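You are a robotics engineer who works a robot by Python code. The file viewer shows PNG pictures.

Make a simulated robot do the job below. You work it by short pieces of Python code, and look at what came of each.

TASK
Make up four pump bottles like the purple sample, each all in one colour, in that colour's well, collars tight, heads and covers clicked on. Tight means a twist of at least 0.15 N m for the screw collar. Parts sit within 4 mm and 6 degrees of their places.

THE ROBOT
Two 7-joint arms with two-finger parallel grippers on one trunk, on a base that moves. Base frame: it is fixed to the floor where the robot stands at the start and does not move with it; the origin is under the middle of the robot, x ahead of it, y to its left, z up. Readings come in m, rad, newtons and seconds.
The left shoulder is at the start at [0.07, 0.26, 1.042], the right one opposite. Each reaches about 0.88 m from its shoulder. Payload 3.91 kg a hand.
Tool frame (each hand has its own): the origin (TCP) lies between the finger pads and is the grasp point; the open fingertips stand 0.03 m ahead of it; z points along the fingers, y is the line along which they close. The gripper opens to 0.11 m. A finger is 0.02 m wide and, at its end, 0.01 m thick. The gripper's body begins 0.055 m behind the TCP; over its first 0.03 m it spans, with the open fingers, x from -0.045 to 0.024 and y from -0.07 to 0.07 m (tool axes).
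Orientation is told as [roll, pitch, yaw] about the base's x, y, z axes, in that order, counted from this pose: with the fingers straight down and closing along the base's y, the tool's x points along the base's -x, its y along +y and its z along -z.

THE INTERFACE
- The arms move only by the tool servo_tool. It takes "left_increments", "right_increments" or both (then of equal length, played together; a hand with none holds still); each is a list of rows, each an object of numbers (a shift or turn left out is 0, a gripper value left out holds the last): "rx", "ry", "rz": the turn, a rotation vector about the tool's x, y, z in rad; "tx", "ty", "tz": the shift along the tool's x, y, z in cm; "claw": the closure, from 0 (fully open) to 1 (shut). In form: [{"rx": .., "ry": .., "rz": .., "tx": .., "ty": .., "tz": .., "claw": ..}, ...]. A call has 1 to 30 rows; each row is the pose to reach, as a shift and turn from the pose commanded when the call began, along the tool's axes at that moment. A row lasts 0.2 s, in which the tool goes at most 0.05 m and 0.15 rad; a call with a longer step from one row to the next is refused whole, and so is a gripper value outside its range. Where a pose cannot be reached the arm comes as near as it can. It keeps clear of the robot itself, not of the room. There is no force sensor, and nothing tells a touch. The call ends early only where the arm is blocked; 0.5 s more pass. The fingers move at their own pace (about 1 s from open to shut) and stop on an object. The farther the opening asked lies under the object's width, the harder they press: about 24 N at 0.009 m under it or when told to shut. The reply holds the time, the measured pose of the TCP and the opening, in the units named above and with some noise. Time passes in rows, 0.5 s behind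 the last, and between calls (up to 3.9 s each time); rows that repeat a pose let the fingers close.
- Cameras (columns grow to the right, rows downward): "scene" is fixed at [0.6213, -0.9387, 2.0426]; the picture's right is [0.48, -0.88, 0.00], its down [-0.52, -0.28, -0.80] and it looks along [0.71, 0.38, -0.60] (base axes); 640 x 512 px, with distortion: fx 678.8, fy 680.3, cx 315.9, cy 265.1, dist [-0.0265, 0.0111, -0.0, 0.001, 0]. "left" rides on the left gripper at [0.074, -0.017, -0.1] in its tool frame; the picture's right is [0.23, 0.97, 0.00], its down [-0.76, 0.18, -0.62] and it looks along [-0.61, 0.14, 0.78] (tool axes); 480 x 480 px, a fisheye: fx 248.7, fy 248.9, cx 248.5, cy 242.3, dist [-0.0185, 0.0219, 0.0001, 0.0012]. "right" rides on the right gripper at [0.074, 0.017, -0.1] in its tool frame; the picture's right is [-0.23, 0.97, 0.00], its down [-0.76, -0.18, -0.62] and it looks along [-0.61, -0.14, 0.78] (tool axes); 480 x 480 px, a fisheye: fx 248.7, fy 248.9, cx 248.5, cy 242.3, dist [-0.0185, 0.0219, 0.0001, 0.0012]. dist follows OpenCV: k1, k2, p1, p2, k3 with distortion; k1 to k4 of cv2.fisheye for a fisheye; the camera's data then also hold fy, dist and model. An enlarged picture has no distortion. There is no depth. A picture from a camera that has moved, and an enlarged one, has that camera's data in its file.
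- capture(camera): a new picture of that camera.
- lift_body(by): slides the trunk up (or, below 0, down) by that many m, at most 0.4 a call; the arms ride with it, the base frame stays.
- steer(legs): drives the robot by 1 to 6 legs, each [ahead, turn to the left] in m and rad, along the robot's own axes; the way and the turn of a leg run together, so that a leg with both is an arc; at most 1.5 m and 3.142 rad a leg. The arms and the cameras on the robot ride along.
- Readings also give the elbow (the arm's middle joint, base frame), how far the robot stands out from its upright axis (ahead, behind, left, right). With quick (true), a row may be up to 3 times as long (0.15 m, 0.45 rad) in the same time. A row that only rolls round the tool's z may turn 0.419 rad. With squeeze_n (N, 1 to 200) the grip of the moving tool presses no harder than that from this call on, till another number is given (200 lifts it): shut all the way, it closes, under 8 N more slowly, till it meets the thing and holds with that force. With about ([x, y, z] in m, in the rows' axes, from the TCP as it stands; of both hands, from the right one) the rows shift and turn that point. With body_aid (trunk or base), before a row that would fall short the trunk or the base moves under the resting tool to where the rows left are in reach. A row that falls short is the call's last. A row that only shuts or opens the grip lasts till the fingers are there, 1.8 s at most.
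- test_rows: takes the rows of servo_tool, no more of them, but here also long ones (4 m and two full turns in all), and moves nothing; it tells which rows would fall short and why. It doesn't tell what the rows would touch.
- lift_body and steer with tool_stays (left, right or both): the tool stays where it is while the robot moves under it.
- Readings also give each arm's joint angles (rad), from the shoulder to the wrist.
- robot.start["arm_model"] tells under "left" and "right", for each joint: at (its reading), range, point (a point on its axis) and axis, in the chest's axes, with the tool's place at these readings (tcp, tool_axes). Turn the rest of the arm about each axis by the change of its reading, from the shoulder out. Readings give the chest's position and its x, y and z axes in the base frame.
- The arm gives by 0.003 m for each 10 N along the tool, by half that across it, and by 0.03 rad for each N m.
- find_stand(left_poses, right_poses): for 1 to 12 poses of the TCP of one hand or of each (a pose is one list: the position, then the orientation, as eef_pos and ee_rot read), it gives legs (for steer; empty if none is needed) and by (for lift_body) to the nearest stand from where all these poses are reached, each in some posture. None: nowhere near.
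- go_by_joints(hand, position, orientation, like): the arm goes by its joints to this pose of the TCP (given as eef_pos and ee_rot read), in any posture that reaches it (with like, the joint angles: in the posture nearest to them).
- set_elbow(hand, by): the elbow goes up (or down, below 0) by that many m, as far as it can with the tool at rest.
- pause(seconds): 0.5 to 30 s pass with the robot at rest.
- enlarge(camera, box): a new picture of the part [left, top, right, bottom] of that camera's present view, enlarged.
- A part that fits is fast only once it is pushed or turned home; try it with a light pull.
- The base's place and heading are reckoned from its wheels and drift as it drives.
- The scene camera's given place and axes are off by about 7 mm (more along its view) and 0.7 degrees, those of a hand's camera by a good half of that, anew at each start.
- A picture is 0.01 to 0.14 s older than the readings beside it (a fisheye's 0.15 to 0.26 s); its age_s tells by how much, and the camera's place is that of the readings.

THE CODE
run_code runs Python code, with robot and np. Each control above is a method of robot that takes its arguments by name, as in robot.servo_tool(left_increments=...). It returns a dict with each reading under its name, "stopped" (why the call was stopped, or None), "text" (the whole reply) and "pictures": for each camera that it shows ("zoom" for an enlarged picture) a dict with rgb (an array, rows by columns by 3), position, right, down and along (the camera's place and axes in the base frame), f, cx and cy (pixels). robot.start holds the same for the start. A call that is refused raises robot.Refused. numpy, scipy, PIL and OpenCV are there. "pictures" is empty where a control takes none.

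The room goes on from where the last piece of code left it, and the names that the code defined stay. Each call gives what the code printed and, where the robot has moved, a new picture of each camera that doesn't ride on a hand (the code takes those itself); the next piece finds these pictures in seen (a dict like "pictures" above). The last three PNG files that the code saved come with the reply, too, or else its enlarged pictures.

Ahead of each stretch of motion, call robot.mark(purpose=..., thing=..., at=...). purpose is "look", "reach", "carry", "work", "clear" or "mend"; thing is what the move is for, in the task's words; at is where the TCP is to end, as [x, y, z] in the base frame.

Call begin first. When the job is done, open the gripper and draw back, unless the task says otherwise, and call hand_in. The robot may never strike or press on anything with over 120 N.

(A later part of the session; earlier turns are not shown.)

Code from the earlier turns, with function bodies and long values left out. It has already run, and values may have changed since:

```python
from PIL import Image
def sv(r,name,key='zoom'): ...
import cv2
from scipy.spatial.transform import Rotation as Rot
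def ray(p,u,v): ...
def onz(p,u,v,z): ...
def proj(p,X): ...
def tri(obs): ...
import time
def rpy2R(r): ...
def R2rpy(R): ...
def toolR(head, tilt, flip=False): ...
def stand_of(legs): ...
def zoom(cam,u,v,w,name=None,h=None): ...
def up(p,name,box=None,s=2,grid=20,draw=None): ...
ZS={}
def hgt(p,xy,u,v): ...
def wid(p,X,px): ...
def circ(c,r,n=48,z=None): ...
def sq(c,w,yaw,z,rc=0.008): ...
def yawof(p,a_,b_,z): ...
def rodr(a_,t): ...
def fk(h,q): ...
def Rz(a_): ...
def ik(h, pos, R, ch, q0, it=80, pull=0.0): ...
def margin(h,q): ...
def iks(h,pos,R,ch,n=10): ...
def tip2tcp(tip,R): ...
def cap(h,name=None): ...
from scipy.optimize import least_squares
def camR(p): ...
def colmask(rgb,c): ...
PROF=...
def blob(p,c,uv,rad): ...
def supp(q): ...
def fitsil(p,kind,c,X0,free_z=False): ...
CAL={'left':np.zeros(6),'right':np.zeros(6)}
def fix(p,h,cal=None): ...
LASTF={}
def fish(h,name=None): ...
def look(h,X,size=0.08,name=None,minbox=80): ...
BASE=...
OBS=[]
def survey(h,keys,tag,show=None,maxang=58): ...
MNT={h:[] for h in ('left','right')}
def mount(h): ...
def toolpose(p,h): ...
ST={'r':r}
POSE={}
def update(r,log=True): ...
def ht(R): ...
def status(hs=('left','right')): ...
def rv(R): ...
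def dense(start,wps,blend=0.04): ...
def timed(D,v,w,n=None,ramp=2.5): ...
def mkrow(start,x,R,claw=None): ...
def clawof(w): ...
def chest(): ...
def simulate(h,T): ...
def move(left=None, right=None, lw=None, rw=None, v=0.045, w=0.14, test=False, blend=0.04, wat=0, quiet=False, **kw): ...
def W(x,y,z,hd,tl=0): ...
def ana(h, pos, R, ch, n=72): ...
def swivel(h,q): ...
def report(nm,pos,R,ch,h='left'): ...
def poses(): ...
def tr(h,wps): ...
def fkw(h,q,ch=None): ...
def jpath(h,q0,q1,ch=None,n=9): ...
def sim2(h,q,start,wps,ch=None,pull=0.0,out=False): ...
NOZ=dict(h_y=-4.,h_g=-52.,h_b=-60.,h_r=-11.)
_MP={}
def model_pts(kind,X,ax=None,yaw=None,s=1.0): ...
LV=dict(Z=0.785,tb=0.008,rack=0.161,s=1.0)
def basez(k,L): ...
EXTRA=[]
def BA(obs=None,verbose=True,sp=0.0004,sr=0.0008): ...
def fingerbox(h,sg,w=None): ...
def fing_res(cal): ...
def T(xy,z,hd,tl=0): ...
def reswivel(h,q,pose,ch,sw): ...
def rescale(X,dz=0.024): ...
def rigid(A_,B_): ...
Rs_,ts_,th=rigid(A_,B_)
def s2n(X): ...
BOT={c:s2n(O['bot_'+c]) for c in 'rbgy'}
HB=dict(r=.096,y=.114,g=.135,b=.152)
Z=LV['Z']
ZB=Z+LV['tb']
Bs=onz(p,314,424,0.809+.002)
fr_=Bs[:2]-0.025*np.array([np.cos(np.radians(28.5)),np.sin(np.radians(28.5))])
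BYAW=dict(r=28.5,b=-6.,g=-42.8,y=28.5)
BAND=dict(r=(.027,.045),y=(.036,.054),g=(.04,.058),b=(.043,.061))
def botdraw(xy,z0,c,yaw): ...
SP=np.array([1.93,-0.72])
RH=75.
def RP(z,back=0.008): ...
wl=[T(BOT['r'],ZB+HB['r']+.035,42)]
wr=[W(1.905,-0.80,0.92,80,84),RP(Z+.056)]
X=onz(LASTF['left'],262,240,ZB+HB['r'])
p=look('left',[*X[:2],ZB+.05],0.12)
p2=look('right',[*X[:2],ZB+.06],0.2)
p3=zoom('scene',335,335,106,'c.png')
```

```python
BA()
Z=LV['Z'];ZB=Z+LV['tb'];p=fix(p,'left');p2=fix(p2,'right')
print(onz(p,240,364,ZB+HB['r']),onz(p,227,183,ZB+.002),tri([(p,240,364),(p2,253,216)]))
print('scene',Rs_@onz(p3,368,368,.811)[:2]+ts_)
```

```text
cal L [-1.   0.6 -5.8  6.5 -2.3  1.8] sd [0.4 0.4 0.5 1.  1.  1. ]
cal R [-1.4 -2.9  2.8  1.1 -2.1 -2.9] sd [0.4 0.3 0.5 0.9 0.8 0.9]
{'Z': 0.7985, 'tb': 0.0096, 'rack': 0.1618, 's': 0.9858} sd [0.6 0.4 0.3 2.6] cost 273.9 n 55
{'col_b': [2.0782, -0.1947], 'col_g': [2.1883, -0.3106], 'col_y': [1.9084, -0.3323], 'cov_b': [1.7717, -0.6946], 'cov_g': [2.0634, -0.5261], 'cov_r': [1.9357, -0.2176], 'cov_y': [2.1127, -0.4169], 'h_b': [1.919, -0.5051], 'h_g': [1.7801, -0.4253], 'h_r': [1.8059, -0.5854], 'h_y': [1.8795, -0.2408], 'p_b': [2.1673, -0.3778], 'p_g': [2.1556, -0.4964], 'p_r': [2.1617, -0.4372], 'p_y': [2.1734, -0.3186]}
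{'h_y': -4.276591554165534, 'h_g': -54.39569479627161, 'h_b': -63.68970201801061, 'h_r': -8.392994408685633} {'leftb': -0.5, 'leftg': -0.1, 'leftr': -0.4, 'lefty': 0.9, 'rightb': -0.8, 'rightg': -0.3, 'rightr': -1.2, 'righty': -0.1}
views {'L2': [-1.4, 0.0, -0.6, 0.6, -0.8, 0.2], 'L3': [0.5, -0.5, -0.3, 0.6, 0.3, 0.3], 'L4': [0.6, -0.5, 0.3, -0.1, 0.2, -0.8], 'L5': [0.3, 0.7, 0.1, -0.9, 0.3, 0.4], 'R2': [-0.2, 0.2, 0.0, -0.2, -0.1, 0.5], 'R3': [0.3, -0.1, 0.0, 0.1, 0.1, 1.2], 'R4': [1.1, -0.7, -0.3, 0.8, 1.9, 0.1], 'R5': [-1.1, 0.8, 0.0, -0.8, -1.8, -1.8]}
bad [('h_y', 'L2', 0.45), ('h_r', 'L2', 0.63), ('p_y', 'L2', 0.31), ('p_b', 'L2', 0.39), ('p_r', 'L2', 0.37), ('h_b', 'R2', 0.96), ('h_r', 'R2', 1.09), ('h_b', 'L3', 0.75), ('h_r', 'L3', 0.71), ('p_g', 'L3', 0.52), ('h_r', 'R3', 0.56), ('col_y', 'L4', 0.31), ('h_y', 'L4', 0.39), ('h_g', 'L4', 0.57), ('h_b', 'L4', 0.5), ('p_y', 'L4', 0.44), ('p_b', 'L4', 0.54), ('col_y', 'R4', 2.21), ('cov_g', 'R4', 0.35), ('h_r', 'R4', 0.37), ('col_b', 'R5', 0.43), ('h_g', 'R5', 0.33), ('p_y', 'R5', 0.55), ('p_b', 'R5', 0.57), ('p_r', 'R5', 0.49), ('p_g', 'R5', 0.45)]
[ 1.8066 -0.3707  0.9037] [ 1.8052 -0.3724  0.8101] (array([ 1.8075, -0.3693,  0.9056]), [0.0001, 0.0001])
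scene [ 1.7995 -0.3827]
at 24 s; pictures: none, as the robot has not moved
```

```python
OBS[:]=[o for o in OBS if not(o['tag']=='R4' and o['k']=='col_y')]
SH=dict(h=np.array([.0095,.0197,.0012,.017,.0035,.013,.019]),cov=np.array([.020,.048,.055,.0017]),col=np.array([.0202,.0128,.0162,.0208,.0015]),p=np.array([.008,.016,.0057,.021,.0235]))
def shape(kind,s):
    if kind=='h': return [(s[0],.0005),(s[0],s[1]-s[2]),(s[0]-s[2],s[1])],np.array([[s[3],y,z] for y in(-s[4],s[4]) for z in s[5:7]])
    if kind=='cov': return [(s[0],s[1]),(s[0],s[2]-s[3]),(s[0]-s[3],s[2])],None
    if kind=='col': return [(s[0],.0005),(s[0],s[1]),(s[2],s[3]-s[4]),(s[2]-s[4],s[3])],None
    return [(s[0],.002),(s[0],s[1]),(s[2],s[3]),(s[2],s[4])],None
def mp(kind,s,yaw=None):
    pr,nz=shape(kind,s);P=np.concatenate([circ([0,0,z],r_,40) for r_,z in pr])
    return P if nz is None or yaw is None else np.r_[P,nz@Rz(np.radians(yaw)).T]
for kind in SH:
    ob=[o for o in OBS if o['k'].split('_')[0]==kind and o['rad']>24];s0=SH[kind];n=len(s0);ks=sorted({o['k'] for o in ob});cs=sorted({o['h']+o['k'][-1] for o in ob})
    def f(v):
        s=s0+v[:n]*1e-3;R_=[v[:n]/1.5,v[n+4:n+12]/2]
        for i,o in enumerate(ob):
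            X=BASE[o['k']]+np.r_[v[n+12+2*i:n+14+2*i]*1e-3,0];yaw=NOZ.get(o['k'],0)+v[n+ks.index(o['k'])]*3
            R_.append((supp(proj(fix(o['p'],o['h']),mp(kind,s,yaw)+X))+v[n+4+cs.index(o['h']+o['k'][-1])]-supp(o['ct'])))
        return np.concatenate(R_)
    s=least_squares(f,np.zeros(n+12+2*len(ob)),loss='soft_l1',f_scale=.7,max_nfev=30);print(kind,len(ob),(s0*1e3+s.x[:n]).round(2),'med',np.median(np.abs(s.fun)).round(2),dict(zip(cs,s.x[n+4:n+12].round(1))))
    SH[kind]=s0+s.x[:n]*1e-3
    if kind=='h':
        for i,k in enumerate(ks): NOZ[k]+=s.x[n+i]*3
print(NOZ)
def setshapes():
    for kind in SH: PROF[kind]=shape(kind,SH[kind])[0]
    _MP.clear()
setshapes()
def model_pts(kind,X,ax=None,yaw=None,s=1.0):
    if kind not in _MP: _MP[kind]=mp(kind,SH[kind])
    P=_MP[kind]
    if kind=='h' and yaw is not None: P=np.r_[P,shape('h',SH['h'])[1]@Rz(np.radians(yaw)).T]
    P=P*s
    if ax is not None: P=P@ax.T
    return P+np.array(X)
EPOCH={'L2':0,'R2':0,'L3':0,'R3':0};EP=np.zeros(3)
def BA(obs=None,verbose=1,sp=0.0004,sr=0.0008):
    obs=obs or OBS;keys=sorted({o['k'] for o in obs});tags=sorted({o['tag'] for o in obs});cols=sorted({o['h']+o['k'][-1] for o in obs})
    for o in obs:
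        if 'so' not in o: o['so']=supp(o['ct'])
    x0=np.r_[CAL['left'],CAL['right'],LV['Z'],LV['tb'],LV['rack'],0,EP,np.concatenate([BASE[k][:2] for k in keys]),np.zeros(len(cols)),np.zeros(6*len(tags))]
    i2=19+2*len(keys);i3=i2+len(cols);cb=np.array([1.435,-0.835,0])
    def unpack(x): return {'left':x[:6],'right':x[6:12]},dict(Z=x[12],tb=x[13],rack=x[14],s=1.0)
    def one(x,o):
        cal,L=unpack(x);j=keys.index(o['k']);t=tags.index(o['tag']);p=fix(o['p'],o['h'],cal[o['h']]+x[i3+6*t:i3+6*t+6]);X=np.r_[x[19+2*j:21+2*j],basez(o['k'],L)]
        if o['tag'] in EPOCH: X=Rz(x[18])@(X-cb)+cb+[x[16],x[17],0]
        pxm=p['f']/((X-p['position'])@p['along'])
        e=(supp(proj(p,model_pts(o['k'].split('_')[0],X,None,NOZ.get(o['k']),1+x[15])))+x[i2+cols.index(o['h']+o['k'][-1])]*1000-o['so'])/pxm/0.0003
        return np.sign(e)*np.sqrt(np.log1p(e*e/4)*4)/3
    def pri(x):
        cal,L=unpack(x)
        return np.concatenate([x[0:3]/.004,x[3:6]/.007,x[6:9]/.004,x[9:12]/.007,[(x[13]-.009)/.002,(x[14]-.161)/.003,x[15]/.01],x[16:19]/[.002,.002,.008],x[i2:i3]/.002,(x[i3:].reshape(-1,6)/np.array([sp]*3+[sr]*3)).ravel()]+[g(cal) for g in EXTRA])
    def f(v): x=x0+v*1e-3;return np.concatenate([one(x,o) for o in obs]+[pri(x)])
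    def jac(v):
        x=x0+v*1e-3;rows=[]
        for o in obs:
            b_=one(x,o);J=np.zeros((len(b_),len(x)));j=keys.index(o['k']);t=tags.index(o['tag']);c0=0 if o['h']=='left' else 6
            for i in [*range(c0,c0+6),*range(12,19),19+2*j,20+2*j,i2+cols.index(o['h']+o['k'][-1])]:
                y=x.copy();y[i]+=1e-6;J[:,i]=(one(y,o)-b_)*1e3
            J[:,i3+6*t:i3+6*t+6]=J[:,c0:c0+6];rows.append(J)
        b_=pri(x);J=np.zeros((len(b_),len(x)))
        for i in range(len(x)):
            y=x.copy();y[i]+=1e-6;J[:,i]=(pri(y)-b_)*1e3
        return np.vstack(rows+[J])
    s=least_squares(f,np.zeros(len(x0)),jac,max_nfev=30,ftol=1e-5);x=x0+s.x*1e-3
    sd=np.sqrt(np.abs(np.diag(np.linalg.pinv(s.jac.T@s.jac))))
    cal,L=unpack(x);CAL.update({h:c.copy() for h,c in cal.items()});LV.update(L);EP[:]=x[16:19]
    for j,k in enumerate(keys): BASE[k]=np.r_[x[19+2*j:21+2*j],0]
    for k in BASE: BASE[k][2]=basez(k,L)
    print('cal L',(x[:6]*1e3).round(1),'R',(x[6:12]*1e3).round(1),{k:round(v,4) for k,v in L.items()},'scale',x[15].round(4),'ep',(EP*1e3).round(1),'cost',round(s.cost,1),'n',len(obs))
    if verbose:
        print('sd',sd[:19].round(1),'fing',(fing_res(CAL)*.5).round(1));print({k:(BASE[k][:2].round(4).tolist()) for k in keys})
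        print('views',{t:(x[i3+6*j:i3+6*j+6]*1e3).round(1).tolist() for j,t in enumerate(tags)})
        print('bad',[(o['k'],o['tag'],round(float(np.median(np.abs(one(x,o))))*.9,2)) for o in obs if np.median(np.abs(one(x,o)))>.35])
t0=time.time();BA();print(time.time()-t0)
Z=LV['Z'];ZB=Z+LV['tb'];p=fix(p,'left');p2=fix(p2,'right')
print(onz(p,240,364,ZB+HB['r']),onz(p,227,183,ZB+.002),tri([(p,240,364),(p2,253,216)]))
```

```text
h 14 [ 9.37 20.06  1.47 15.34  3.39 13.79 17.68] med 0.22 {'leftb': -0.0, 'leftg': 0.4, 'leftr': 0.1, 'lefty': 1.6, 'rightb': -0.6, 'rightg': -0.2, 'rightr': 0.3}
cov 13 [19.89 47.78 55.81  1.99] med 0.17 {'leftb': -0.4, 'leftg': -0.1, 'leftr': -0.2, 'lefty': 1.1, 'rightb': -0.6, 'rightg': -0.5, 'rightr': -1.1}
col 8 [20.39 12.73 15.56 21.67  0.62] med 0.33 {'leftb': -1.0, 'leftg': -0.7, 'lefty': 0.9, 'rightb': -1.5}
p 9 [ 7.7  17.69  6.05 21.   24.84] med 0.27 {'leftb': -0.6, 'leftg': -0.3, 'leftr': -0.9, 'lefty': 0.0, 'rightg': -2.4, 'rightr': -2.2}
{'h_y': -1.0267278099478112, 'h_g': -50.76534777191506, 'h_b': -58.09569677011073, 'h_r': -8.514531618195962}
cal L [-1.4  0.3 -6.7  5.2 -0.1  2.7] R [-1.6 -2.9  2.2  0.8 -1.1 -2.8] {'Z': 0.7987, 'tb': 0.0097, 'rack': 0.1608, 's': 1.0} scale -0.0041 ep [0.1 0.3 2.1] cost 187.2 n 54
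sd [0.4 0.4 0.5 1.  1.  1.1 0.4 0.3 0.5 0.9 0.8 0.9 0.5 0.3 0.3 2.5 0.5 0.6 0.8] fing [ 0.9  1.  -0.9 -0.1  0.7 -0.3 -0.7  0.2]
{'col_b': [2.0793, -0.1943], 'col_g': [2.1896, -0.3104], 'col_y': [1.909, -0.3321], 'cov_b': [1.7718, -0.6949], 'cov_g': [2.0641, -0.5265], 'cov_r': [1.9362, -0.2172], 'cov_y': [2.1137, -0.417], 'h_b': [1.9195, -0.5058], 'h_g': [1.7808, -0.4262], 'h_r': [1.807, -0.5858], 'h_y': [1.8803, -0.2405], 'p_b': [2.1684, -0.3779], 'p_g': [2.1562, -0.497], 'p_r': [2.1625, -0.4375], 'p_y': [2.175, -0.3184]}
views {'L2': [-1.4, 0.0, -0.5, 0.1, -0.1, -0.6], 'L3': [0.5, -0.8, -0.8, 1.3, 0.4, -0.2], 'L4': [0.6, -0.3, 0.5, -0.2, -0.3, 0.0], 'L5': [0.3, 0.6, 0.2, -0.8, -0.1, 0.8], 'R2': [-0.2, 0.2, 0.1, -0.3, -0.1, 0.4], 'R3': [0.2, -0.4, 0.1, 0.1, 0.0, 0.7], 'R4': [0.9, -0.5, -0.2, 0.3, 1.8, 0.6], 'R5': [-0.8, 0.7, -0.2, -0.1, -1.7, -1.7]}
bad [('col_b', 'L2', 0.47), ('col_y', 'L2', 0.38), ('cov_r', 'L2', 0.35), ('h_r', 'L2', 0.37), ('p_y', 'L2', 0.41), ('h_b', 'R2', 0.49), ('h_r', 'R2', 0.52), ('h_r', 'R3', 0.32), ('col_b', 'R5', 0.39), ('cov_r', 'R5', 0.35), ('h_g', 'R5', 0.33), ('p_b', 'R5', 0.65), ('p_r', 'R5', 0.75), ('p_g', 'R5', 0.64)]
6.422312498092651
[ 1.8068 -0.3705  0.904 ] [ 1.8055 -0.3723  0.8104] (array([ 1.8076, -0.3693,  0.9057]), [0.0001, 0.0001])
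at 24 s; pictures: none, as the robot has not moved
```

```python
BOT['r']=np.array([1.8066,-0.3706]);top=ZB+HB['r']
wl=[T(BOT['r'],top+.018,42),T(BOT['r'],top-.012,42)]
robot.mark(purpose='reach',thing='red bottle',at=list(wl[-1][0]))
move(left=wl,v=0.03,blend=0.02)
p=look('left',[*BOT['r'],top-.01],0.09);up(p,'a.png',s=1.5,grid=40,draw=botdraw(BOT['r'],ZB,'r',BYAW['r'])+[(fingerbox('left',s_),(0,255,0)) for s_ in(1,-1)])
p2=look('right',[*BOT['r'],top],0.12);up(p2,'b.png',s=1.5,grid=40,draw=botdraw(BOT['r'],ZB,'r',BYAW['r'])+[(fingerbox('left',s_),(0,255,0)) for s_ in(1,-1)])
```

```text
["left joints allow a turn about the tool's z of: [2.967, -2.967]"]
left n 6 err mm [-0.5  0.4  0.6] deg [-0.03  0.08 -0.  ]
left [ 1.8061 -0.3702  0.9227] head/tilt/lean 42.0 -0.09 -0.03 w 0.0557 q [1.97, 1.25, -2.27, 2.14, -1.24, -0.06, -0.0] elb [1.64, -0.22, 1.27]
at 25 s; pictures: scene, a.png, b.png
```

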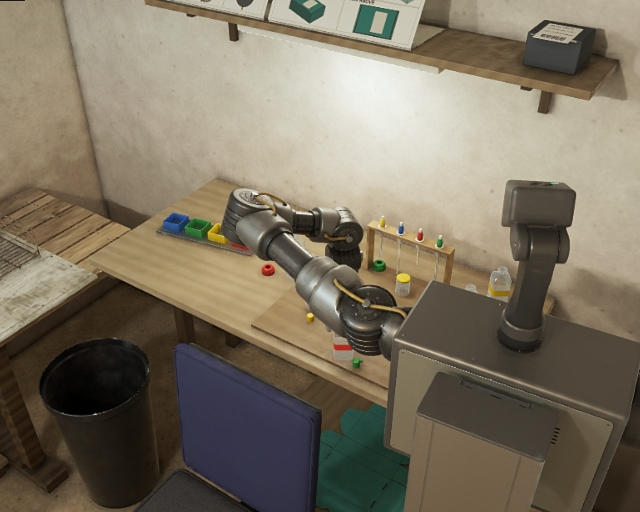

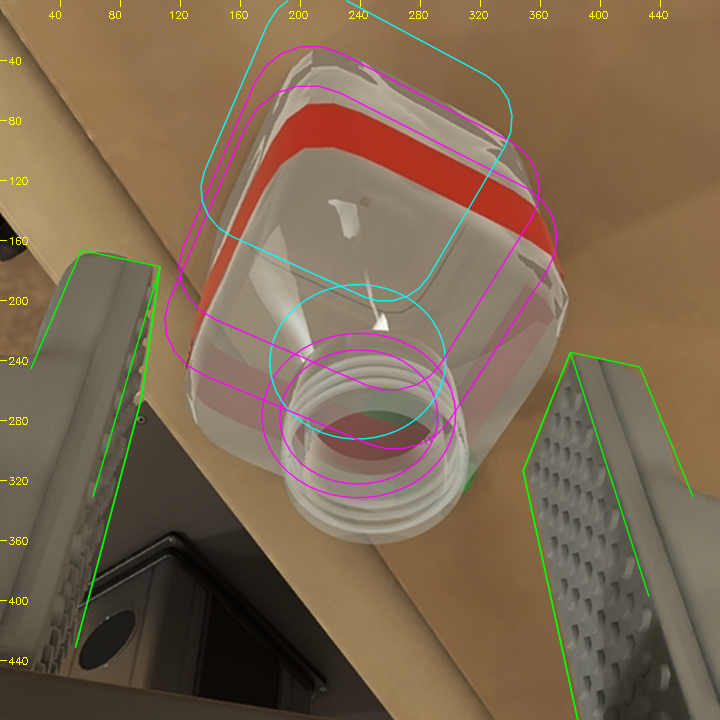

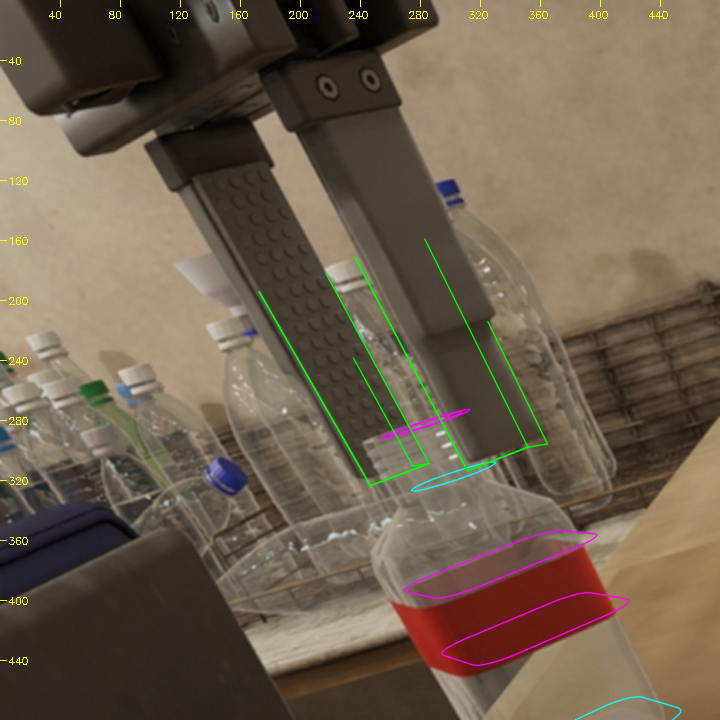

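```python
print(onz(p,250,309,ZB+HB['r']),onz(p,243,134,ZB+.002),tri([(p,250,309),(p2,271,284)]))
fish('left');pb=look('left',[*BOT['r'],top-.01],0.09);print(np.abs(pb['rgb'].astype(float)-p['rgb']).mean(),p['age_s'],pb['age_s'])
p3=zoom('scene',335,335,106,'c.png')
X=onz(p,250,309,ZB+HB['r']);up(pb,'a.png',s=1.5,grid=40,draw=botdraw(X[:2],ZB,'r',BYAW['r']))
print(POSE['left'][1].T@(X-POSE['left'][0]))
```

```text
[ 1.8045 -0.3776  0.904 ] [ 1.8037 -0.3789  0.8104] (array([ 1.804 , -0.3776,  0.9047]), [0.0007, 0.0007])
10.627322048611111 0.21 0.21
[-0.0061  0.0044  0.0186]
at 25 s; pictures: c.png, a.png
```

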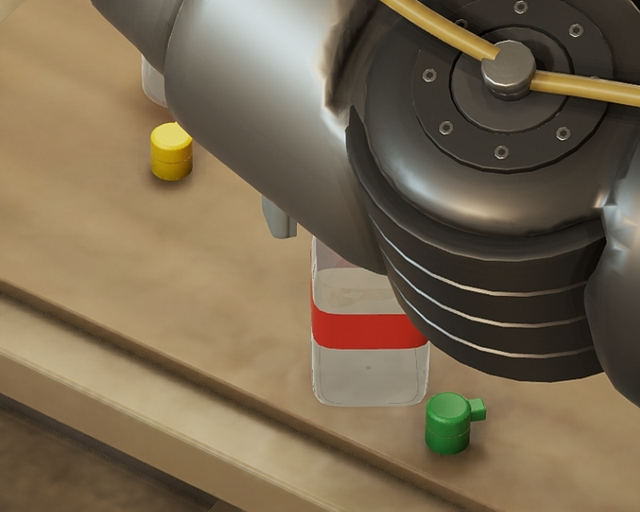

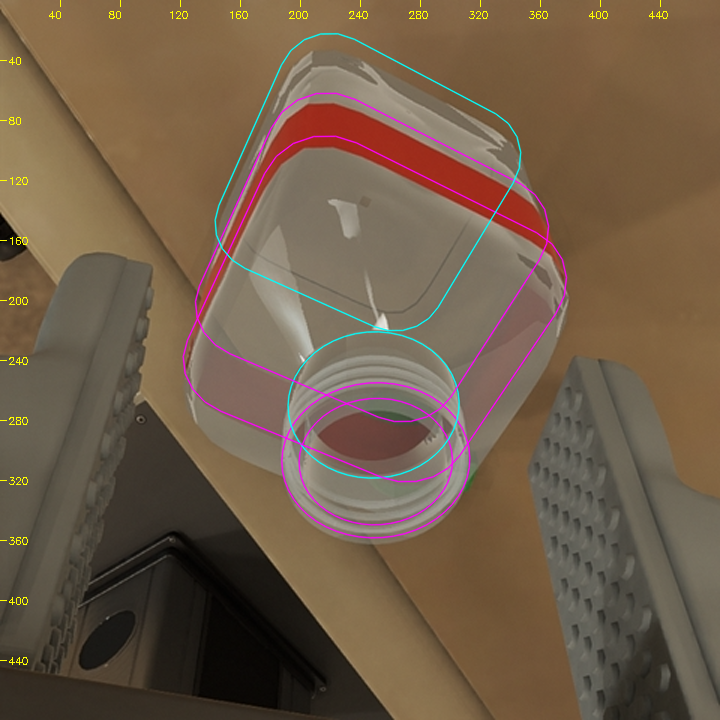

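```python
def grip(h,w,sq=None,quiet=False):
    kw={} if sq is None else dict(squeeze_n=sq)
    r=robot.servo_tool(**{h+'_increments':[dict(claw=clawof(w))]},**kw);update(r)
    if not quiet: status([h])
    return r
BOT['r']=np.array([1.804,-0.3782])
robot.mark(purpose='reach',thing='red bottle',at=list(T(BOT['r'],top-.012,42)[0]))
move(left=[T(BOT['r'],top-.012,42)],lw=0.04)
grip('left',0,15)
tipz=POSE['left'][0][2]-.03;print('tip below top',top-tipz)
dz=tipz-ZB
wl=[T(BOT['r'],tipz+.04,42),T([1.945,-0.62],tipz+.04,10),T(SP,tipz+.02,-1.5),T(SP,Z+dz+.006,-1.5)]
move(left=wl,test=True)
```

```text
["left joints allow a turn about the tool's z of: [2.967, -2.967]"]
left n 2 err mm [-0.1 -0.2 -0.4] deg [-0.03 -0.03  0.04]
left [ 1.8039 -0.3784  0.9216] head/tilt/lean 42.04 0.0 0.04 w 0.0402 q [1.96, 1.23, -2.27, 2.17, -1.23, -0.08, 0.04] elb [1.65, -0.22, 1.27]
left [ 1.8029 -0.378   0.9223] head/tilt/lean 41.97 0.13 0.05 w 0.0237 q [1.96, 1.23, -2.26, 2.17, -1.23, -0.08, 0.04] elb [1.65, -0.23, 1.27]
tip below top 0.011694968503952463
left 13 rows; sim [ 1.71  0.25 -1.97  1.77 -1.19  0.06 -0.09] [0.    0.053 1.258]
every row is in reach
at 28 s; pictures: scene
```

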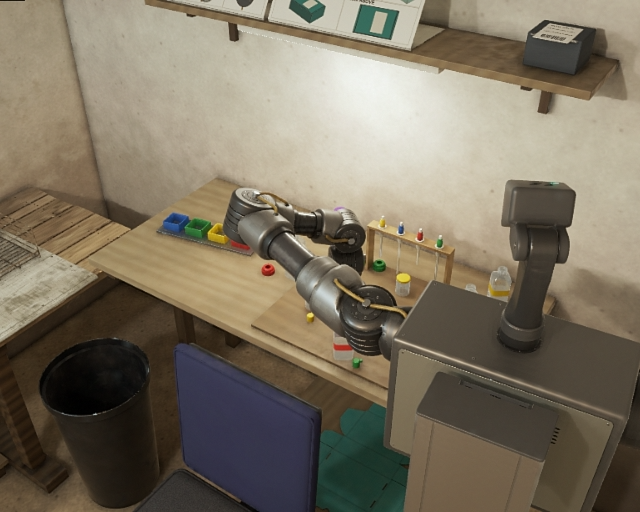

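```python
FUSED={}
def setpose(p,h):
    if h in FUSED:
        x,R=FUSED[h];t,Rm=mount(h);p['position']=x+R@t;p['right'],p['down'],p['along']=(R@Rm).T
    return p
def fish(h,name=None):
    p=fix(setpose(cap(h,name),h),h);LASTF[h]=p;return p
def look(h,X,size=0.08,name=None,minbox=80):
    p=fix(LASTF[h],h);uv=proj(p,X);w=int(max(minbox,min(300,size/np.linalg.norm(np.array(X)-p['position'])*249)))
    return fix(setpose(zoom(h,uv[0],uv[1],w,name),h),h)
HIST={'left':[],'right':[]}
def meanpose(L): return np.mean([a_[0] for a_ in L],0),Rot.from_matrix(np.array([a_[1] for a_ in L])).mean().as_matrix()
def update(r,log=True,still=()):
    ST['r']=r
    for h in ('left','right'):
        p=cap(h);R=rpy2R(r[h+'_ee_rot']);x=np.array(r[h+'_eef_pos'])
        if log: MNT[h].append((R.T@(p['position']-x),R.T@camR(p)))
        new=[toolpose(p,h),(x,R)];m_=meanpose(new)
        if h in still and HIST[h] and np.linalg.norm(m_[0]-POSE[h][0])<0.0016: HIST[h]=(HIST[h]+new)[-16:]
        else: HIST[h]=new
        POSE[h]=FUSED[h]=meanpose(HIST[h]);LASTF[h]=fix(setpose(p,h),h)
import inspect
def move(left=None,right=None,lw=None,rw=None,v=0.045,w=0.14,test=False,blend=0.04,wat=0,quiet=False,**kw):
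    Ds={h:dense(POSE[h],x,blend) for h,x in (('left',left),('right',right)) if x is not None}
    n=max(timed(D,v,w) for D in Ds.values());T={h:timed(D,v,w,n) for h,D in Ds.items()}
    wd={'left':lw,'right':rw}
    for h in wd:
        if wd[h] is not None and h not in T: T[h]=[POSE[h]]*n
    idx=np.unique(np.linspace(0,n-1,min(n,30)).round().astype(int))
    tt=robot.test_rows(**{h+'_increments':[mkrow(POSE[h],*T[h][i]) for i in idx] for h in Ds})['text']
    if test or 'every row is in reach' not in tt:
        for h in Ds: print(h,n,'rows; sim',*sim2(h,np.array(ST['r'][h+'_joint angles']),POSE[h],left if h=='left' else right))
        print(tt)
        if not test: raise RuntimeError('not in reach; nothing moved')
        return
    starts={h:POSE[h] for h in T};parts=np.array_split(np.arange(n),int(np.ceil(n/30)))
    for idx in parts:
        a_={h+'_increments':[mkrow(starts[h],*T[h][i],clawof(wd[h]) if (wd[h] is not None and i>=wat*(n-1)) else None) for i in idx] for h in T}
        r=robot.servo_tool(**a_,**kw);starts={h:T[h][idx[-1]] for h in T}
        if r['stopped']: break
    update(r,still=[h for h in POSE if h not in Ds])
    extra=[l for l in r['text'].split('\n') if not any(l.startswith(k) for k in ('t:','left_','right_','trunk','robot x','stands','chest','left joints','right joints'))]
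    if extra: print(extra)
    for h in Ds:
        x,R=Ds[h][-1];print(h,'n',n,'err mm',((POSE[h][0]-x)*1000).round(1),'deg',np.degrees(rv(POSE[h][1]@R.T)).round(2))
    if not quiet: status(list(T))
    if r['stopped']: raise RuntimeError(r['stopped'])
    return r
def grip(h,w,sq=None,quiet=False):
    kw={} if sq is None else dict(squeeze_n=sq)
    r=robot.servo_tool(**{h+'_increments':[dict(claw=clawof(w))]},**kw);update(r,still=('left','right'))
    if not quiet: status([h])
    return r
def both(name='c.png'): Image.fromarray(np.hstack([LASTF['left']['rgb'],LASTF['right']['rgb']])).save(name)
SP=np.array([1.9314,-0.7185])
wl=[T(BOT['r'],tipz+.04,42),T([1.945,-0.62],tipz+.04,10),T(SP,tipz+.02,-1.5),T(SP,Z+dz+.006,-1.5)]
robot.mark(purpose='carry',thing='red bottle',at=list(wl[-1][0]))
move(left=wl);status(['right'])
zb=POSE['left'][0][2]-.03-dz;xy=POSE['left'][0][:2]
p=look('left',[*xy,zb+.07],0.1);up(p,'a.png',s=1.5,grid=40,draw=botdraw(xy,zb,'r',-15)+[(fingerbox('right',s_),(0,255,0)) for s_ in(1,-1)])
p2=look('right',[*xy,zb+.07],0.12);up(p2,'b.png',s=1.5,grid=40,draw=botdraw(xy,zb,'r',-15)+[(fingerbox('left',s_),(0,255,0)) for s_ in(1,-1)]);both()
```

```text
left n 13 err mm [ 1.7  0.3 -0.4] deg [ 0.   -0.12  0.14]
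left [ 1.9331 -0.7182  0.9182] head/tilt/lean -1.36 0.11 -0.01 w 0.0237 q [1.75, 0.23, -2.05, 1.77, -1.11, 0.08, -0.08] elb [1.88, -0.51, 1.28]
right [ 1.9291 -0.7268  0.8543] head/tilt/lean 75.01 89.89 -0.11 w 0.1102 q [0.74, 0.3, -1.53, 1.42, 0.16, 0.27, -2.34] elb [1.75, -1.17, 0.96]
at 31 s; pictures: scene, a.png, b.png, c.png
```

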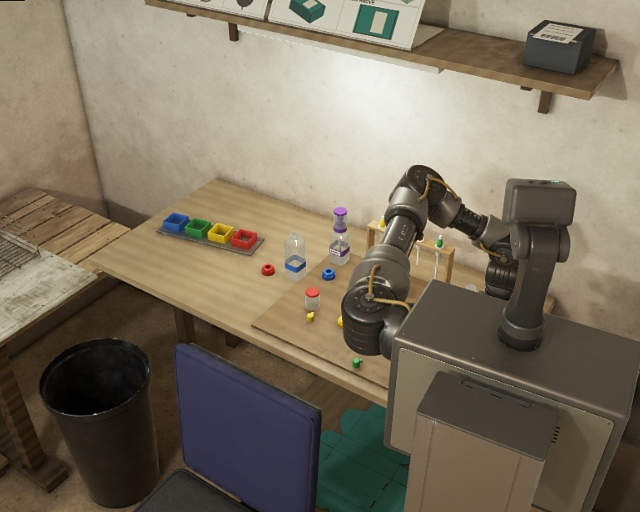

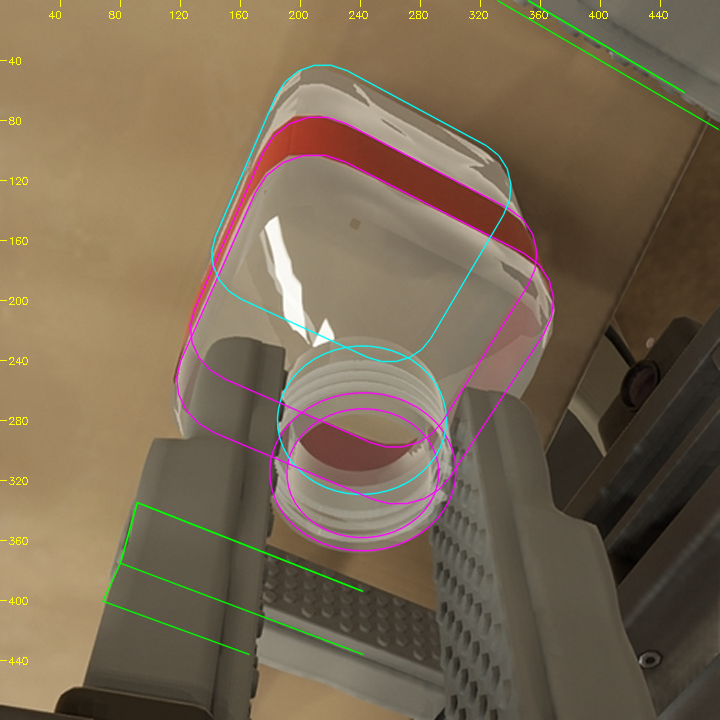

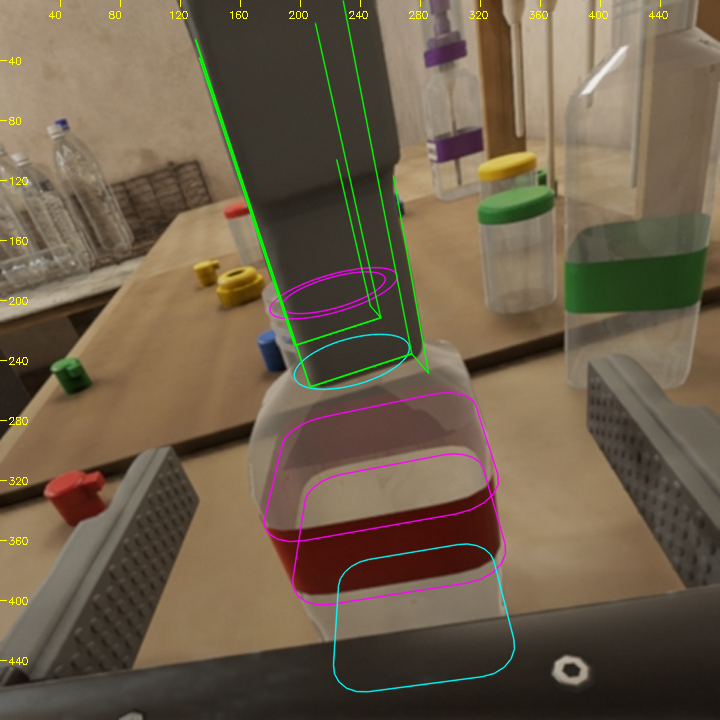

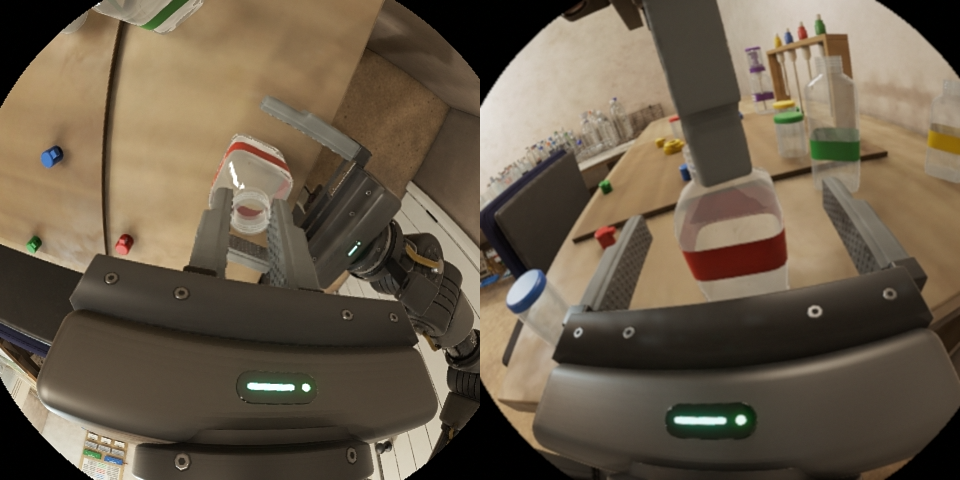

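```python
move(left=[T(SP,Z+dz-.0003,-1.5)],v=0.01)
robot.mark(purpose='clear',thing='red bottle',at=list(POSE['left'][0]))
grip('left',0.045)
robot.mark(purpose='reach',thing='red bottle (right hand holds it)',at=list(POSE['right'][0]))
grip('right',0,200)
zb=Z;xy=SP
p=look('left',[*xy,zb+.07],0.1);up(p,'a.png',s=1.5,grid=40,draw=botdraw(xy,zb,'r',-15)+[(fingerbox('right',s_),(0,255,0)) for s_ in(1,-1)])
p2=look('right',[*xy,zb+.07],0.12);up(p2,'b.png',s=1.5,grid=40,draw=botdraw(xy,zb,'r',-15)+[(fingerbox('left',s_),(0,255,0)) for s_ in(1,-1)]);both()
```

```text
left n 3 err mm [-0.1 -0.2  2.3] deg [-0.01 -0.2   0.13]
left [ 1.9313 -0.7187  0.9146] head/tilt/lean -1.37 0.2 0.0 w 0.0237 q [1.74, 0.23, -2.05, 1.77, -1.11, 0.07, -0.08] elb [1.88, -0.52, 1.28]
left [ 1.9311 -0.7195  0.9132] head/tilt/lean -1.34 0.16 0.01 w 0.0448 q [1.74, 0.23, -2.05, 1.77, -1.11, 0.07, -0.08] elb [1.88, -0.52, 1.28]
right [ 1.929  -0.7269  0.8545] head/tilt/lean 74.99 89.86 -0.08 w 0.0496 q [0.74, 0.3, -1.53, 1.42, 0.16, 0.26, -2.34] elb [1.75, -1.17, 0.96]
at 34 s; pictures: scene, a.png, b.png, c.png
```

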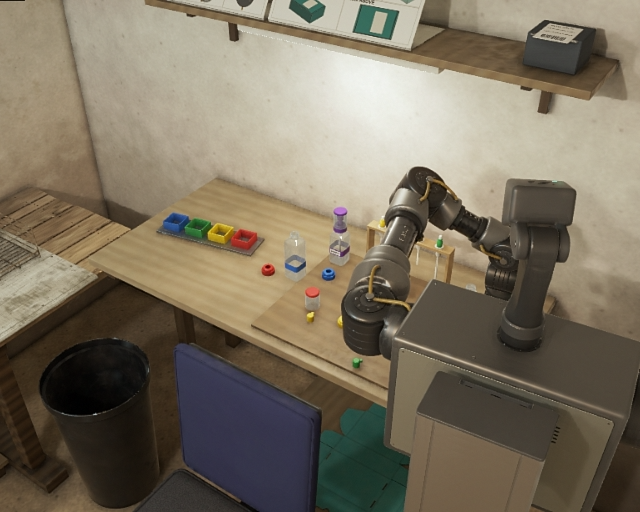

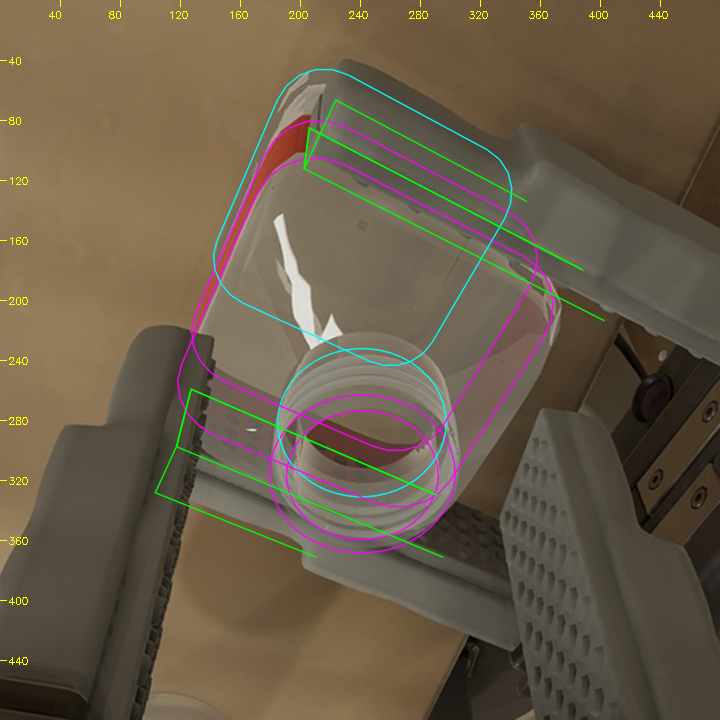

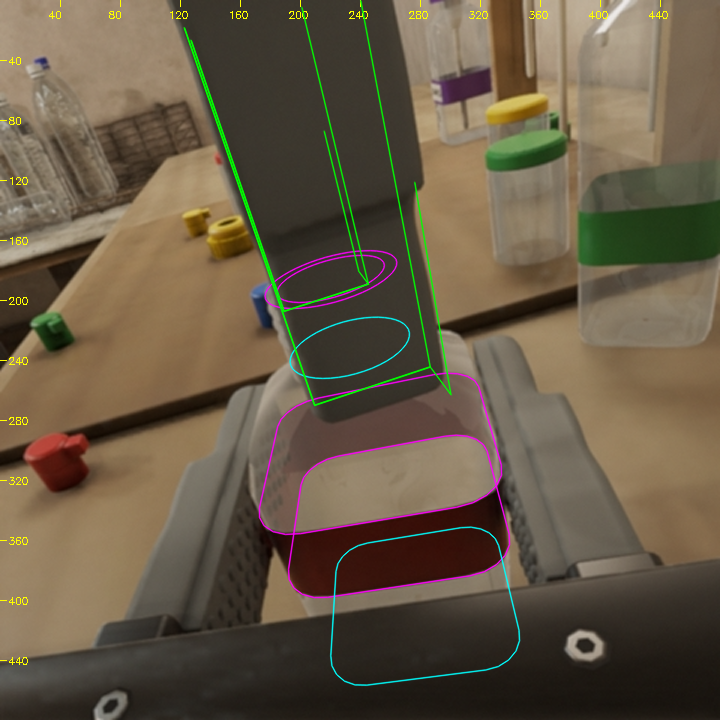

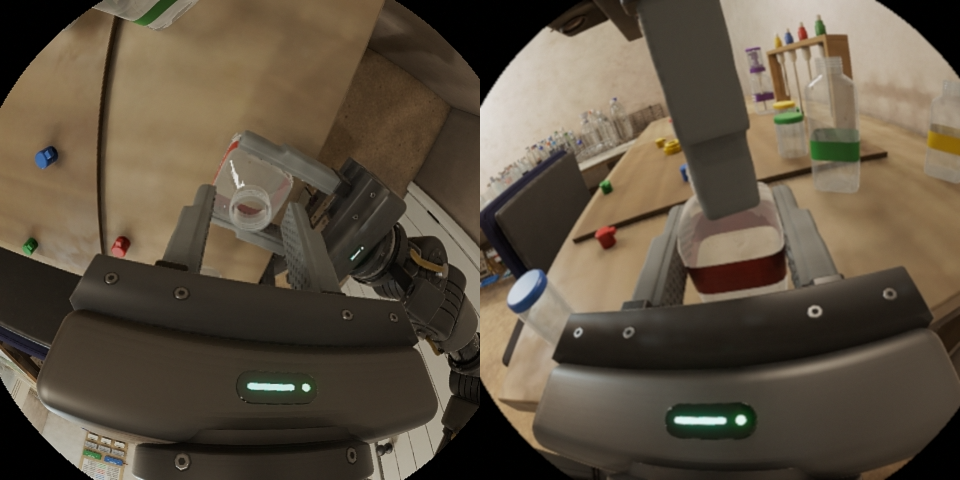

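```python
print(np.array([a_[0] for a_ in HIST['right']]));print(np.array([a_[0] for a_ in HIST['left']]))
for h in MNT: print(h,np.array([t for t,_ in MNT[h]]).mean(0),np.array([t for t,_ in MNT[h]]).std(0))
def survey(h,keys,tag,show=None,maxang=58,keep=True):
    f=fish(h);ims=[];out={}
    for k in keys:
        X=BASE[k];kind,c=k.split('_');Xc=X+[0,0,np.mean([z for _,z in PROF[kind]])]
        d=Xc-f['position'];uv=proj(f,Xc)
        if np.degrees(np.arccos(d@f['along']/np.linalg.norm(d)))>maxang or not(12<uv[0]<468 and 12<uv[1]<290): continue
        p=look(h,Xc,0.075);r=fitsil(p,kind,c,X,NOZ.get(k))
        if r is None: print(k,'none');continue
        good=r['rms']<max(.6,r['rad']*.012) and abs(r['grow'])<3
        print(k,r['X'][:2],'d',((r['X']-X)[:2]*1000).round(1),'grow %.1f med %.2f rad %.0f'%(r['grow'],r['rms'],r['rad']),'' if good else 'POOR');out[k]=r['X']
        if good and keep: OBS.append(dict(h=h,k=k,tag=tag,p={a_:b_ for a_,b_ in p['raw'].items() if a_!='rgb'},**r))
        o=p['rgb'].copy();cv2.polylines(o,[r['ct'].round().astype(np.int32)],True,(255,255,255),1);hull=cv2.convexHull(proj(p,model_pts(kind,r['X'],None,NOZ.get(k))).round().astype(np.int32));cv2.polylines(o,[hull],True,(255,0,255),1)
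        cc=r['ct'].mean(0);w=max(50,r['rad']*2);M=np.array([[100/w,0,100-cc[0]*100/w],[0,100/w,100-cc[1]*100/w]]);o=cv2.warpAffine(o,M,(200,200));cv2.putText(o,k,(3,14),0,.5,(255,255,255),1);ims.append(o)
    if show and ims:
        while len(ims)%4: ims.append(np.zeros((200,200,3),np.uint8))
        Image.fromarray(np.vstack([np.hstack(ims[i:i+4]) for i in range(0,len(ims),4)])).save(show)
    return out
def fitsil(p,kind,c,X0,yaw=None):
    X0=np.array(X0,float);q=proj(p,model_pts(kind,X0));rad=np.sqrt(np.prod(np.ptp(q,axis=0)))/2
    ct=blob(p,c,q.mean(0),rad)
    if ct is None: return None
    so=supp(ct)
    def f(v): return supp(proj(p,model_pts(kind,X0+[v[0]*1e-3,v[1]*1e-3,0],None,yaw)))+v[2]-so
    v0=np.r_[(onz(p,*ct.mean(0),X0[2]+np.mean([z for _,z in PROF[kind]]))-X0)[:2]*1e3,0]
    s=least_squares(f,v0,loss='soft_l1',f_scale=1);s=least_squares(f,s.x,loss='cauchy',f_scale=0.7)
    return dict(X=X0+[s.x[0]*1e-3,s.x[1]*1e-3,0],ct=ct,grow=s.x[2],rms=float(np.median(np.abs(s.fun))),rad=rad)
survey('left',['h_r','h_b','h_g'],'L6','a.png',62);survey('right',['h_r','h_g','col_y','p_r','p_g'],'R6','b.png',keep=False)
```

```text
[[ 1.9294 -0.7266  0.854 ]
 [ 1.9289 -0.7271  0.8546]
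 [ 1.9292 -0.7265  0.854 ]
 [ 1.9288 -0.727   0.8546]
 [ 1.9291 -0.7265  0.8539]
 [ 1.9287 -0.727   0.8547]
 [ 1.9289 -0.7276  0.8553]
 [ 1.9288 -0.727   0.8551]]
[[ 1.9325 -0.7189  0.9129]
 [ 1.9298 -0.7202  0.9134]
 [ 1.9325 -0.719   0.913 ]
 [ 1.9299 -0.7202  0.9134]]
left [ 0.0743 -0.0171 -0.1008] [0.0015 0.0011 0.0007]
right [ 0.0733  0.0175 -0.1004] [0.0005 0.0004 0.0007]
h_r [ 1.8094 -0.5862] d [ 2.4 -0.4] grow -0.2 med 0.30 rad 53 
h_b [ 1.9218 -0.5066] d [ 2.3 -0.8] grow -0.5 med 0.10 rad 43 
h_g [ 1.7841 -0.428 ] d [ 3.3 -1.9] grow -0.4 med 0.16 rad 39 
h_r [ 1.8069 -0.5829] d [-0.1  2.9] grow 2.0 med 0.60 rad 58 
h_g [ 1.7805 -0.4239] d [-0.2  2.2] grow 0.1 med 0.36 rad 37 
col_y [ 1.8987 -0.303 ] d [-10.3  29.1] grow 15.3 med 9.33 rad 49 POOR
p_r [ 2.1596 -0.4417] d [-2.9 -4.2] grow -2.9 med 0.45 rad 25 
p_g [ 2.1527 -0.5014] d [-3.5 -4.4] grow -3.1 med 0.55 rad 30 POOR
at 34 s; pictures: a.png, b.png
```

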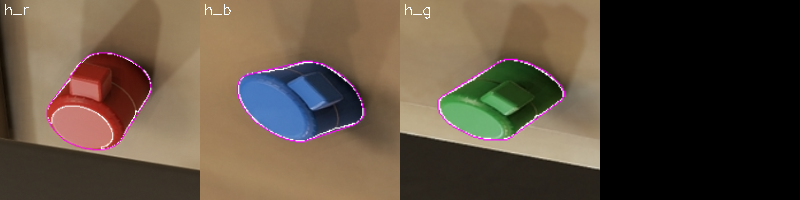

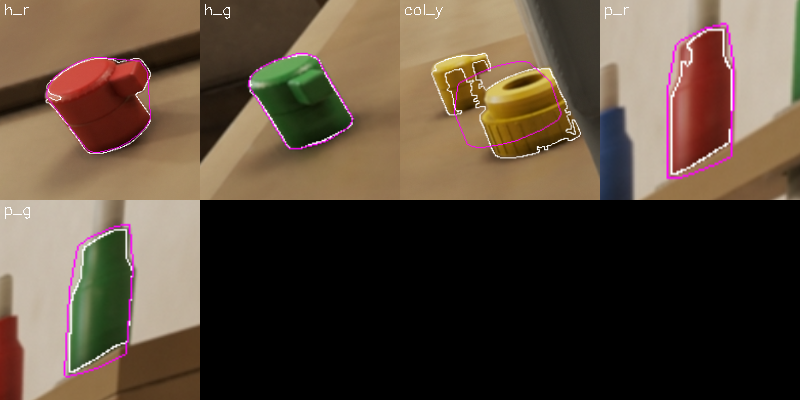

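```python
pr=BASE['p_r']
wl=[T(SP,Z+HB['r']+.03,-1.5),T([2.04,-0.55],1.03,3,12),T(pr,pr[2]+.048,5,20)]
robot.mark(purpose='reach',thing='red pump',at=list(wl[-1][0]))
move(left=wl,lw=0.04)
o=survey('left',['p_r','p_g','p_b','p_y','col_g','cov_y','cov_g'],'L7','a.png',62)
p2=look('right',[*SP,Z+HB['r']-.01],0.06);up(p2,'b.png',s=1.5,grid=40,draw=botdraw(SP,Z,'r',-15));both()
```

```text
left n 12 err mm [0.7 1.7 2. ] deg [-0.15  0.39 -0.2 ]
left [ 2.153  -0.4367  1.0474] head/tilt/lean 4.8 19.6 0.11 w 0.0399 q [1.92, 0.52, -2.22, 1.05, -1.01, 0.29, -0.88] elb [1.83, -0.4, 1.33]
p_r [ 2.1642 -0.4333] d [1.7 4.2] grow -0.7 med 0.51 rad 51 
p_g [ 2.1605 -0.4929] d [4.3 4. ] grow -11.1 med 3.21 rad 60 POOR
p_b [ 2.1703 -0.3731] d [1.9 4.8] grow -1.7 med 1.95 rad 49 POOR
p_y [ 2.1765 -0.3138] d [1.4 4.6] grow 0.4 med 0.30 rad 49 
col_g [ 2.196  -0.3068] d [6.3 3.6] grow -15.0 med 7.76 rad 74 POOR
cov_y [ 2.1139 -0.4238] d [ 0.1 -6.7] grow -32.1 med 8.97 rad 90 POOR
cov_g [ 2.0667 -0.5221] d [2.6 4.4] grow -0.5 med 0.25 rad 80
at 37 s; pictures: scene, a.png, b.png, c.png
```

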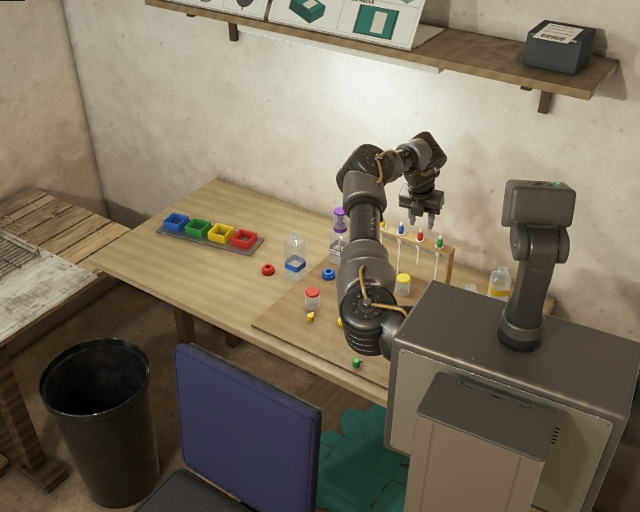

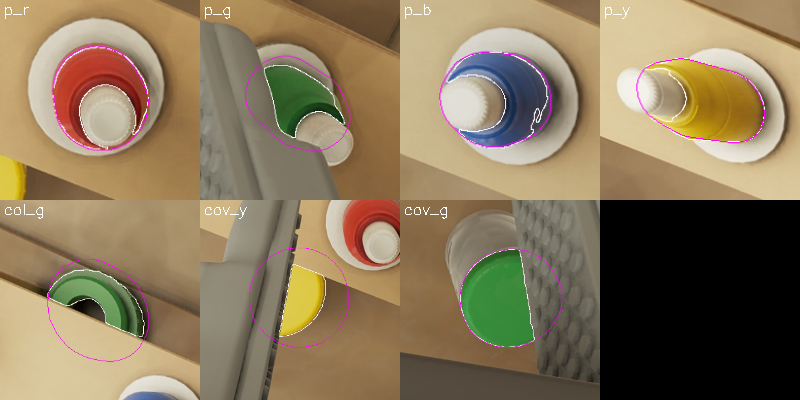

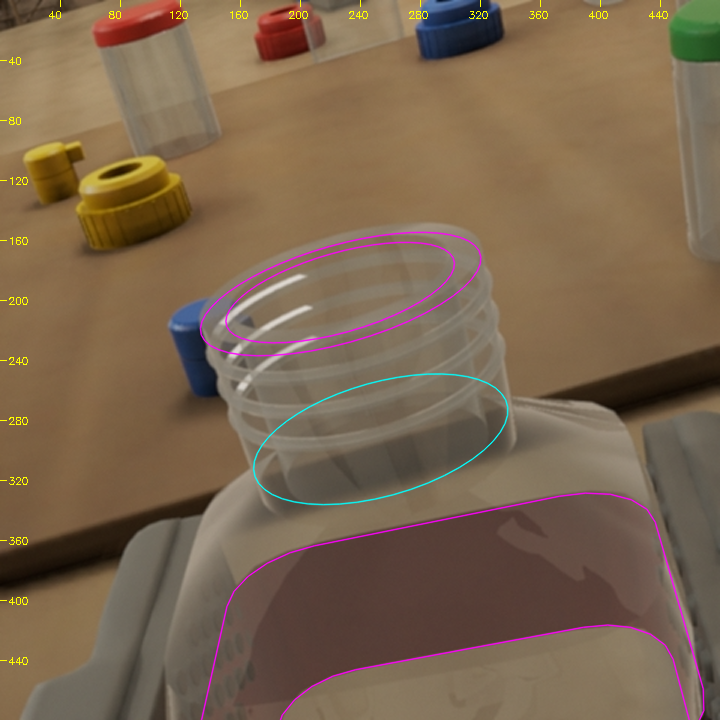

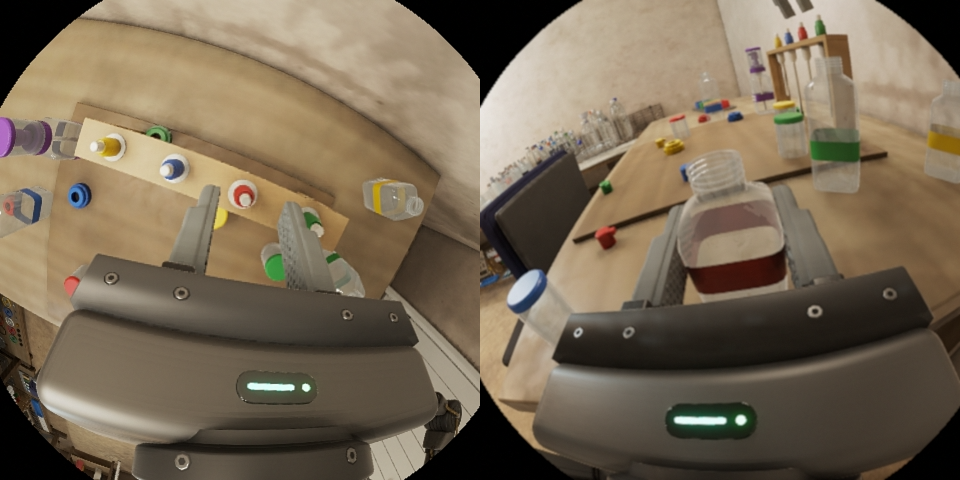

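```python
OBS[:]=[q for q in OBS if not(q['tag']=='L7' and q['k']=='cov_g')]
pr=o['p_r']
wl=[T(pr,pr[2]+.008,5,20)]
robot.mark(purpose='reach',thing='red pump',at=list(wl[-1][0]))
move(left=wl,v=0.025)
def pumpdraw(X,c):
    L=HB[c]-.005
    return [(circ(X+[0,0,z],r_),(255,0,255)) for r_,z in[(.012,.002),(.008,.002),(.008,.0177),(.006,.0248),(.004,.0345),(.0026,-L)]]
o2=survey('left',['p_r','p_y','p_b'],'L8',None,62)
p=look('left',pr+[0,0,.015],0.06);up(p,'a.png',s=1.5,grid=40,draw=pumpdraw(pr,'r')+[(fingerbox('left',s_),(0,255,0)) for s_ in(1,-1)])
p3=zoom('scene',420,232,80,'b.png')
```

```text
left n 5 err mm [ 1.5 -3.8 -2.8] deg [ 0.15 -0.03 -0.18]
left [ 2.1555 -0.438   1.0027] head/tilt/lean 4.82 20.05 -0.15 w 0.0399 q [1.84, 0.53, -2.21, 1.06, -0.95, 0.22, -0.87] elb [1.83, -0.41, 1.31]
p_r [ 2.1635 -0.435 ] d [1.  2.5] grow -1.4 med 0.31 rad 51 
p_y [ 2.1756 -0.318 ] d [0.5 0.5] grow -0.5 med 0.28 rad 46 
p_b [ 2.1695 -0.3763] d [1.1 1.6] grow -2.2 med 1.93 rad 48 POOR
at 38 s; pictures: scene, a.png, b.png
```

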